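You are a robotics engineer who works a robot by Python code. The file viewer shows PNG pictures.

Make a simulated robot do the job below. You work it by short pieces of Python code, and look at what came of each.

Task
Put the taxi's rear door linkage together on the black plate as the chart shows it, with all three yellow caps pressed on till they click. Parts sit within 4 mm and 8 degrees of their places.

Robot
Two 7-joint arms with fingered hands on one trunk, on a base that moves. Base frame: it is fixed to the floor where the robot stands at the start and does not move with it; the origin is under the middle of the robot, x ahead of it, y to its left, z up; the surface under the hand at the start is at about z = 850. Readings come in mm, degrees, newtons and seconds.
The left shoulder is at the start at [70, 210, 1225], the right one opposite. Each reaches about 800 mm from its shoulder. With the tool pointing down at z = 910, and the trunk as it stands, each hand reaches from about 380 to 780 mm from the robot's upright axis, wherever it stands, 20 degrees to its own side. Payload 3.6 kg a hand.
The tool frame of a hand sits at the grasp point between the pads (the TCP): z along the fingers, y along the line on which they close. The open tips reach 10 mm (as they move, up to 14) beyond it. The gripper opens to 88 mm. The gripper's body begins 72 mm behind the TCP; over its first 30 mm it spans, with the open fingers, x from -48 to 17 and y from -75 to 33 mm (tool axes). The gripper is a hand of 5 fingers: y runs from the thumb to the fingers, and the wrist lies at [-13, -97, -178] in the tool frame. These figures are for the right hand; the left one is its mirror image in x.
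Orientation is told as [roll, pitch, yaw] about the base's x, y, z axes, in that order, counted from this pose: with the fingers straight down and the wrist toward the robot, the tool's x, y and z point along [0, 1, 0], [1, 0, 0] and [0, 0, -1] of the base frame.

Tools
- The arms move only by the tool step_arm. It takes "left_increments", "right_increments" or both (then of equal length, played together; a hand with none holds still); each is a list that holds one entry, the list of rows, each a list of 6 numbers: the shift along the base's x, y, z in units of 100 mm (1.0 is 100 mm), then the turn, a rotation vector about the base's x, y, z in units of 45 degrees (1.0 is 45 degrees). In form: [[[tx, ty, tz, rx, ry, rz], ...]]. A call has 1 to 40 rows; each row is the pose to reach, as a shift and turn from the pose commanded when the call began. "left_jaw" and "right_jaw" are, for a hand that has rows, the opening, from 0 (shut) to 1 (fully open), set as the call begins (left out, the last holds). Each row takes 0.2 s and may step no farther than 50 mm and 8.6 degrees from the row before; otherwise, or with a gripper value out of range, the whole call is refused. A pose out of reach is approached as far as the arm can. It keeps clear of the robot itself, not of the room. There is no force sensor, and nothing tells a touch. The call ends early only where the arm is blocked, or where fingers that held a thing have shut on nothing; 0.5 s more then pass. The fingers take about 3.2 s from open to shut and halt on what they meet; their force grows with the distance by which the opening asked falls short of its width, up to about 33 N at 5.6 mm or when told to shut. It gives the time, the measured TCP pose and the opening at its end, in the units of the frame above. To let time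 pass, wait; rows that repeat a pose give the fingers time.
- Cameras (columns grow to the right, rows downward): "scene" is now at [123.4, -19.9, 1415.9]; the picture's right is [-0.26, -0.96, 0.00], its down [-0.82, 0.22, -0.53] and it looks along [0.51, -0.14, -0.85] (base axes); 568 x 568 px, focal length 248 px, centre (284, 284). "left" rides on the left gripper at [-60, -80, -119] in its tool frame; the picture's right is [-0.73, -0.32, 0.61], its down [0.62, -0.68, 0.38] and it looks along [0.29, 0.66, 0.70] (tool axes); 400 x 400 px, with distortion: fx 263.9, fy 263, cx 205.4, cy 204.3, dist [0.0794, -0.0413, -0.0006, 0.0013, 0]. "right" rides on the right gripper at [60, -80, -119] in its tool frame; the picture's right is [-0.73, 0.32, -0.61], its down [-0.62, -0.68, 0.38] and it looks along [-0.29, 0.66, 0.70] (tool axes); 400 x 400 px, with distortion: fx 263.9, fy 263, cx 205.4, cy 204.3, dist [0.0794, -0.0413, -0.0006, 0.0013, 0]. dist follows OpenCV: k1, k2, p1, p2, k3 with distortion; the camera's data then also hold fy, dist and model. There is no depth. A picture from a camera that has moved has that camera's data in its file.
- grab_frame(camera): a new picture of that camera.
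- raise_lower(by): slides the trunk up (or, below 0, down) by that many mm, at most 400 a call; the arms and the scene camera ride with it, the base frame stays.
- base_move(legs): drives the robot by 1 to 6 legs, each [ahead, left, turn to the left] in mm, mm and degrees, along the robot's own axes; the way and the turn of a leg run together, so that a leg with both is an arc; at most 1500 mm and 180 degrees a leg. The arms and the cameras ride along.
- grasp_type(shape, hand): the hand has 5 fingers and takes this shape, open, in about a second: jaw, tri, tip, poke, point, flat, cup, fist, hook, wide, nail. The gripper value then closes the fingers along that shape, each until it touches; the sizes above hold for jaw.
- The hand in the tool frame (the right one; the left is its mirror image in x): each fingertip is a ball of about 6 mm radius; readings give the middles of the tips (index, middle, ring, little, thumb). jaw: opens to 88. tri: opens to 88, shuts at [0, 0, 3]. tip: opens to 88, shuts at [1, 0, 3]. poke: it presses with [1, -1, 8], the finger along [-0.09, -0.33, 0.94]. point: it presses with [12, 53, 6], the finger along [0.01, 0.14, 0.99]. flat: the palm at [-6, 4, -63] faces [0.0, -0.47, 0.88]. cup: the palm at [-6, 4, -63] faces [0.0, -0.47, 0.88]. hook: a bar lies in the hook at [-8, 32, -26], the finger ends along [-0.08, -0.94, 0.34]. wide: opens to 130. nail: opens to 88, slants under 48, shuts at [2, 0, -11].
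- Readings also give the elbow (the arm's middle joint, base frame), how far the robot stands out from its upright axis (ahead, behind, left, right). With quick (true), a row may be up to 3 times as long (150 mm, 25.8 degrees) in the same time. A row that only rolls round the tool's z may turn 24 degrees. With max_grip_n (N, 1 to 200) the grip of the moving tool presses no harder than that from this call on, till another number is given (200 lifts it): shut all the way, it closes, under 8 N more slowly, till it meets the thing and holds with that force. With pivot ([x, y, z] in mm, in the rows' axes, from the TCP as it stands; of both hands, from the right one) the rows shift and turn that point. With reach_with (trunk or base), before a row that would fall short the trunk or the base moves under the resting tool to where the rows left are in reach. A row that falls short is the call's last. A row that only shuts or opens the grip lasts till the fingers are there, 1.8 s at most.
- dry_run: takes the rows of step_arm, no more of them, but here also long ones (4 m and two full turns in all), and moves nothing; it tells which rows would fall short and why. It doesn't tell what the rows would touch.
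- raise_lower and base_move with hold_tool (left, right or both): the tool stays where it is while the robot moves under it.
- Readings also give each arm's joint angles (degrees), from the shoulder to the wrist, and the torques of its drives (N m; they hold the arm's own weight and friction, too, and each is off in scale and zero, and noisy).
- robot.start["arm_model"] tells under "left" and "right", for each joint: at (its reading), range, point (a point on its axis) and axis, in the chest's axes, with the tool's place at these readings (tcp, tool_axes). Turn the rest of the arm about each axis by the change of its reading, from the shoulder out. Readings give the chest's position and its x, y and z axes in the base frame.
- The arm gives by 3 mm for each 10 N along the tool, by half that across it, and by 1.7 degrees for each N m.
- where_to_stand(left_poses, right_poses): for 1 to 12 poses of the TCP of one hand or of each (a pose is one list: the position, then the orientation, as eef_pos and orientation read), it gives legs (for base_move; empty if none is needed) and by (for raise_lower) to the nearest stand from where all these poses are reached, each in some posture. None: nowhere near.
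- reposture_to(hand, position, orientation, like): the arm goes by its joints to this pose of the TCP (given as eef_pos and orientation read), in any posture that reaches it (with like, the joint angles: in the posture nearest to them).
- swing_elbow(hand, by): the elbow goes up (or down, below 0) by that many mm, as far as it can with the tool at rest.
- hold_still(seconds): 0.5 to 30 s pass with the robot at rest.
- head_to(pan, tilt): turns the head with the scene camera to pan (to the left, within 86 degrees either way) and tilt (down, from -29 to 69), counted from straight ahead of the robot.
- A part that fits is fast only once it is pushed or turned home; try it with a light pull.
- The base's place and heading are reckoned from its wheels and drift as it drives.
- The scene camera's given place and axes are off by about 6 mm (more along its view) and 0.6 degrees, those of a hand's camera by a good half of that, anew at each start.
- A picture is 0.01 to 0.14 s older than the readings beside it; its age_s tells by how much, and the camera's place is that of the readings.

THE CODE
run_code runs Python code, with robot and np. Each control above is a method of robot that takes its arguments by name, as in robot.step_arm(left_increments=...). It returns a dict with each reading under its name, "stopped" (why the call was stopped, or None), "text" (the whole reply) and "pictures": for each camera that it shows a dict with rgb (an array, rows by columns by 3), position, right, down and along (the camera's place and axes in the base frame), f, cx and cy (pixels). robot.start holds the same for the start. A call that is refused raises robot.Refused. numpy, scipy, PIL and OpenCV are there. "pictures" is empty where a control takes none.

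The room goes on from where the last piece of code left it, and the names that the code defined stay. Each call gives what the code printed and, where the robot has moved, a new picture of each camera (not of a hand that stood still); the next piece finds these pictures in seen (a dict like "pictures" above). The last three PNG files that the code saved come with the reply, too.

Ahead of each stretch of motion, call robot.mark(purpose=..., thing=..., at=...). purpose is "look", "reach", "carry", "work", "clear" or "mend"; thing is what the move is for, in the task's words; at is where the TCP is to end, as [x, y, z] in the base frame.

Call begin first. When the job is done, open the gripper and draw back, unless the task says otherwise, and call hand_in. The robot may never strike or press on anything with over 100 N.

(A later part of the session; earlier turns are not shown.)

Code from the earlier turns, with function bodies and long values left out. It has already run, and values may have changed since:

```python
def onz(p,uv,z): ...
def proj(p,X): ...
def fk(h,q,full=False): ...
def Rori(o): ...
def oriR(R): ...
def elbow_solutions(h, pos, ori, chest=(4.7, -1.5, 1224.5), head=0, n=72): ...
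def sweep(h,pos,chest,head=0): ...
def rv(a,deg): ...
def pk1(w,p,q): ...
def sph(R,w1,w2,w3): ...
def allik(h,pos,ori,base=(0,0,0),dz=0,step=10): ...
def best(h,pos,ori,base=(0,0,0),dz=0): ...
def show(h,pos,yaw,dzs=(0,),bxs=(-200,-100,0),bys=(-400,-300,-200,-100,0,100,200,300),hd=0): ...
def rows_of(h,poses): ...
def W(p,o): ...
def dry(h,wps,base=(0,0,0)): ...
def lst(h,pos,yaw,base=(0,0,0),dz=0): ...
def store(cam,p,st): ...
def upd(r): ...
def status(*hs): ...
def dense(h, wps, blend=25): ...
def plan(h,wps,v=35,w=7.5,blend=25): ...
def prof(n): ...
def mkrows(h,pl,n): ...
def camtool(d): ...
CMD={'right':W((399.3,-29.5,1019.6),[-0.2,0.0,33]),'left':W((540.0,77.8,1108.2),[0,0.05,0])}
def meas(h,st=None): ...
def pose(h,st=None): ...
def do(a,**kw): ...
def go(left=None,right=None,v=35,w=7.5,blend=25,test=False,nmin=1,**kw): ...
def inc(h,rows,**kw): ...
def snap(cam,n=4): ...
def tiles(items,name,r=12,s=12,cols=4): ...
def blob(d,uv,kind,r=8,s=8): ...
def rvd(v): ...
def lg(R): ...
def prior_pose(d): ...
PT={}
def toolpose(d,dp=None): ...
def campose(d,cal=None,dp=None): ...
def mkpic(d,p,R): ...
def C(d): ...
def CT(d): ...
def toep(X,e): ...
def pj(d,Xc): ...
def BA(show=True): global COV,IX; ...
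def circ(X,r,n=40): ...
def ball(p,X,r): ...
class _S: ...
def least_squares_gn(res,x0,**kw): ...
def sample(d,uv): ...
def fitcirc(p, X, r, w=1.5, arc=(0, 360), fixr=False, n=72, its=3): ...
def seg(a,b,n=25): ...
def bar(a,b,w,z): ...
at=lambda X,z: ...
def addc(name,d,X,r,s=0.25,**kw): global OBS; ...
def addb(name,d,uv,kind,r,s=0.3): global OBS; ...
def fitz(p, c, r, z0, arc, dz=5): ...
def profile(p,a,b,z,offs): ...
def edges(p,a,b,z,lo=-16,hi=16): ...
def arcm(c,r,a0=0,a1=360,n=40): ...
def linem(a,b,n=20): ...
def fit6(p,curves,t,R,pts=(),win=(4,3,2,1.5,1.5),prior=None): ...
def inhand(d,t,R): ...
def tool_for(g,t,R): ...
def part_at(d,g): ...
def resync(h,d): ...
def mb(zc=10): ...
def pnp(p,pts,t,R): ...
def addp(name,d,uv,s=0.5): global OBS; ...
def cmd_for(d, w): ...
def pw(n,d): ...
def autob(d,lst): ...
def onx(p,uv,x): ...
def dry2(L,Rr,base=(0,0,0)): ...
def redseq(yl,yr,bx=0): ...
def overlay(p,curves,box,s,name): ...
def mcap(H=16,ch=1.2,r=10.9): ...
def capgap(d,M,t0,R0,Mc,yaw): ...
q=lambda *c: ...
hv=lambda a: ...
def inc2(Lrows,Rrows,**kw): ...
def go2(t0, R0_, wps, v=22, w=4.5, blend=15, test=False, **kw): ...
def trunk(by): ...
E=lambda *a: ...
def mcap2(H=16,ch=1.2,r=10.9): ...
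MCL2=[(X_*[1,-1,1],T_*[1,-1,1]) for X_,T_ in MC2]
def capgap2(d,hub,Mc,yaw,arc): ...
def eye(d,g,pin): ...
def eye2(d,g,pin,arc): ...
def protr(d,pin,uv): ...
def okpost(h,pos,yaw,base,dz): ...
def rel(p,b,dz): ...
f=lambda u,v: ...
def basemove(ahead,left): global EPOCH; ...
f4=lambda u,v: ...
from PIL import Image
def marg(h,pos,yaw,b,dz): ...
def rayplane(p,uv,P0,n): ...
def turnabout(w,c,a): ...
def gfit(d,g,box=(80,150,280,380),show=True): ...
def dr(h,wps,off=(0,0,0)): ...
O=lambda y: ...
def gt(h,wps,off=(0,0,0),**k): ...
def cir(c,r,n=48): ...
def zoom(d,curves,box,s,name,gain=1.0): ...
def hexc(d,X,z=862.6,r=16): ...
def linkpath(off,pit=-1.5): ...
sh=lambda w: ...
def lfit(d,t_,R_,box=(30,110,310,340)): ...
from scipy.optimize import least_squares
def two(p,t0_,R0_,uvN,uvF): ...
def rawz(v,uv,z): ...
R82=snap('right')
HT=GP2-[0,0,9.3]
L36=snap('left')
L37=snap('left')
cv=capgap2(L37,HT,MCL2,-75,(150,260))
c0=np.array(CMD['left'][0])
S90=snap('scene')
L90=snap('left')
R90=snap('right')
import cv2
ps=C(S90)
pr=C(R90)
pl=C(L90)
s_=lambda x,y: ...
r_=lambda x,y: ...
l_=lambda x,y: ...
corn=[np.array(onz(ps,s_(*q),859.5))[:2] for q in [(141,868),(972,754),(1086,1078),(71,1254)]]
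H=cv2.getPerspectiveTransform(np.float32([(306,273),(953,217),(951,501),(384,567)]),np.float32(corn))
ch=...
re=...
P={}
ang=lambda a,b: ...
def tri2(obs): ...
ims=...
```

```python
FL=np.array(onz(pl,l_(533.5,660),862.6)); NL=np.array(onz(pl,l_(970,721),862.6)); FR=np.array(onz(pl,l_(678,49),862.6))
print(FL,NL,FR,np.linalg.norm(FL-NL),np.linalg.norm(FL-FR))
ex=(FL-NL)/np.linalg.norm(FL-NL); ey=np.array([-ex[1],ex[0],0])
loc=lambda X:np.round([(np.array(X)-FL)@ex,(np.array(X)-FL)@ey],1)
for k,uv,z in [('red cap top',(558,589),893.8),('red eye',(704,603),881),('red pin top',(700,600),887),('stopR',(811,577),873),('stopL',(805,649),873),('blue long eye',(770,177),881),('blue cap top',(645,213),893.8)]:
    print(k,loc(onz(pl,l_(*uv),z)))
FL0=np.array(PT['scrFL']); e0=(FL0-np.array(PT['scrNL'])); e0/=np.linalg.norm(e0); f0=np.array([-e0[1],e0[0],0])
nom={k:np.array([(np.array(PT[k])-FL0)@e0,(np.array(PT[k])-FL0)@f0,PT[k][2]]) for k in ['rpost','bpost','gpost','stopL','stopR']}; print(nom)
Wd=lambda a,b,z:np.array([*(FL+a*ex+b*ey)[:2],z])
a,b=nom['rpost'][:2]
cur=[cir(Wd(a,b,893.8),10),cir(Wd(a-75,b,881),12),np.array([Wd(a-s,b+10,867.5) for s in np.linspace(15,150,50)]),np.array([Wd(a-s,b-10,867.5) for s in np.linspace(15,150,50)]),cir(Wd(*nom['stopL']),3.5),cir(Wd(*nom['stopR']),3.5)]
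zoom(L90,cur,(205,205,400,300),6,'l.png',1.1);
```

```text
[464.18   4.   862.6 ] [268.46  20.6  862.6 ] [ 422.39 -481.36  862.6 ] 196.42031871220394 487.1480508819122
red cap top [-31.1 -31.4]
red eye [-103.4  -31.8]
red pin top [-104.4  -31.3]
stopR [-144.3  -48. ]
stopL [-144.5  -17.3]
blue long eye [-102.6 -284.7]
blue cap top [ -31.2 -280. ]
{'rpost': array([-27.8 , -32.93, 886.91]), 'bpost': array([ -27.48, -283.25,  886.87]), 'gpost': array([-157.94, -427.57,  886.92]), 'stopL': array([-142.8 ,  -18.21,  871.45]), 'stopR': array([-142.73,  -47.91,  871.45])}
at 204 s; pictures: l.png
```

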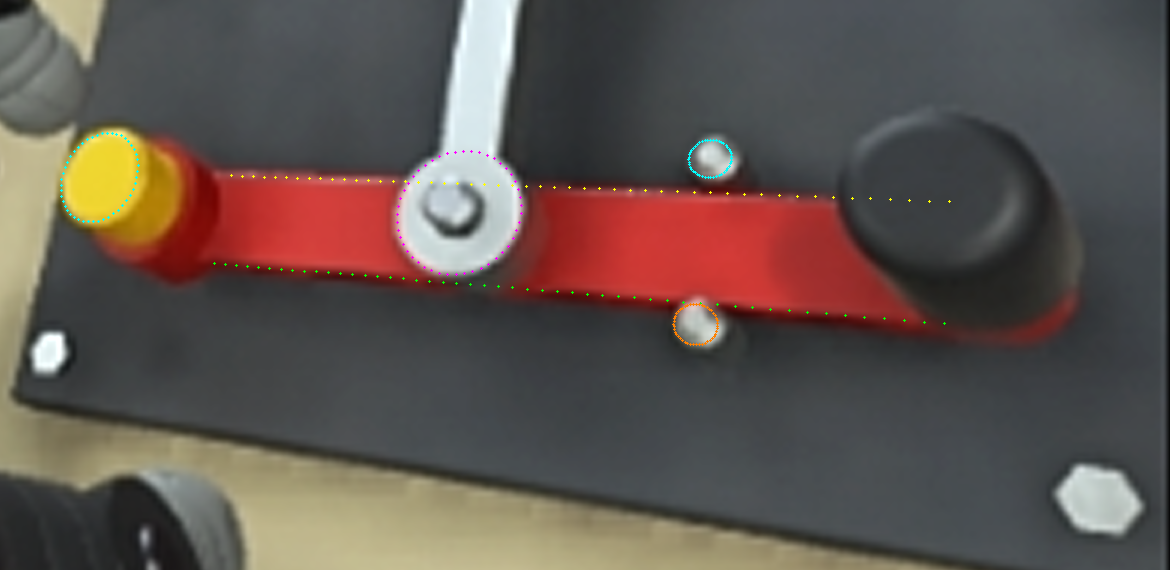

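Request:
hand_in()

```text
Handed in.
```

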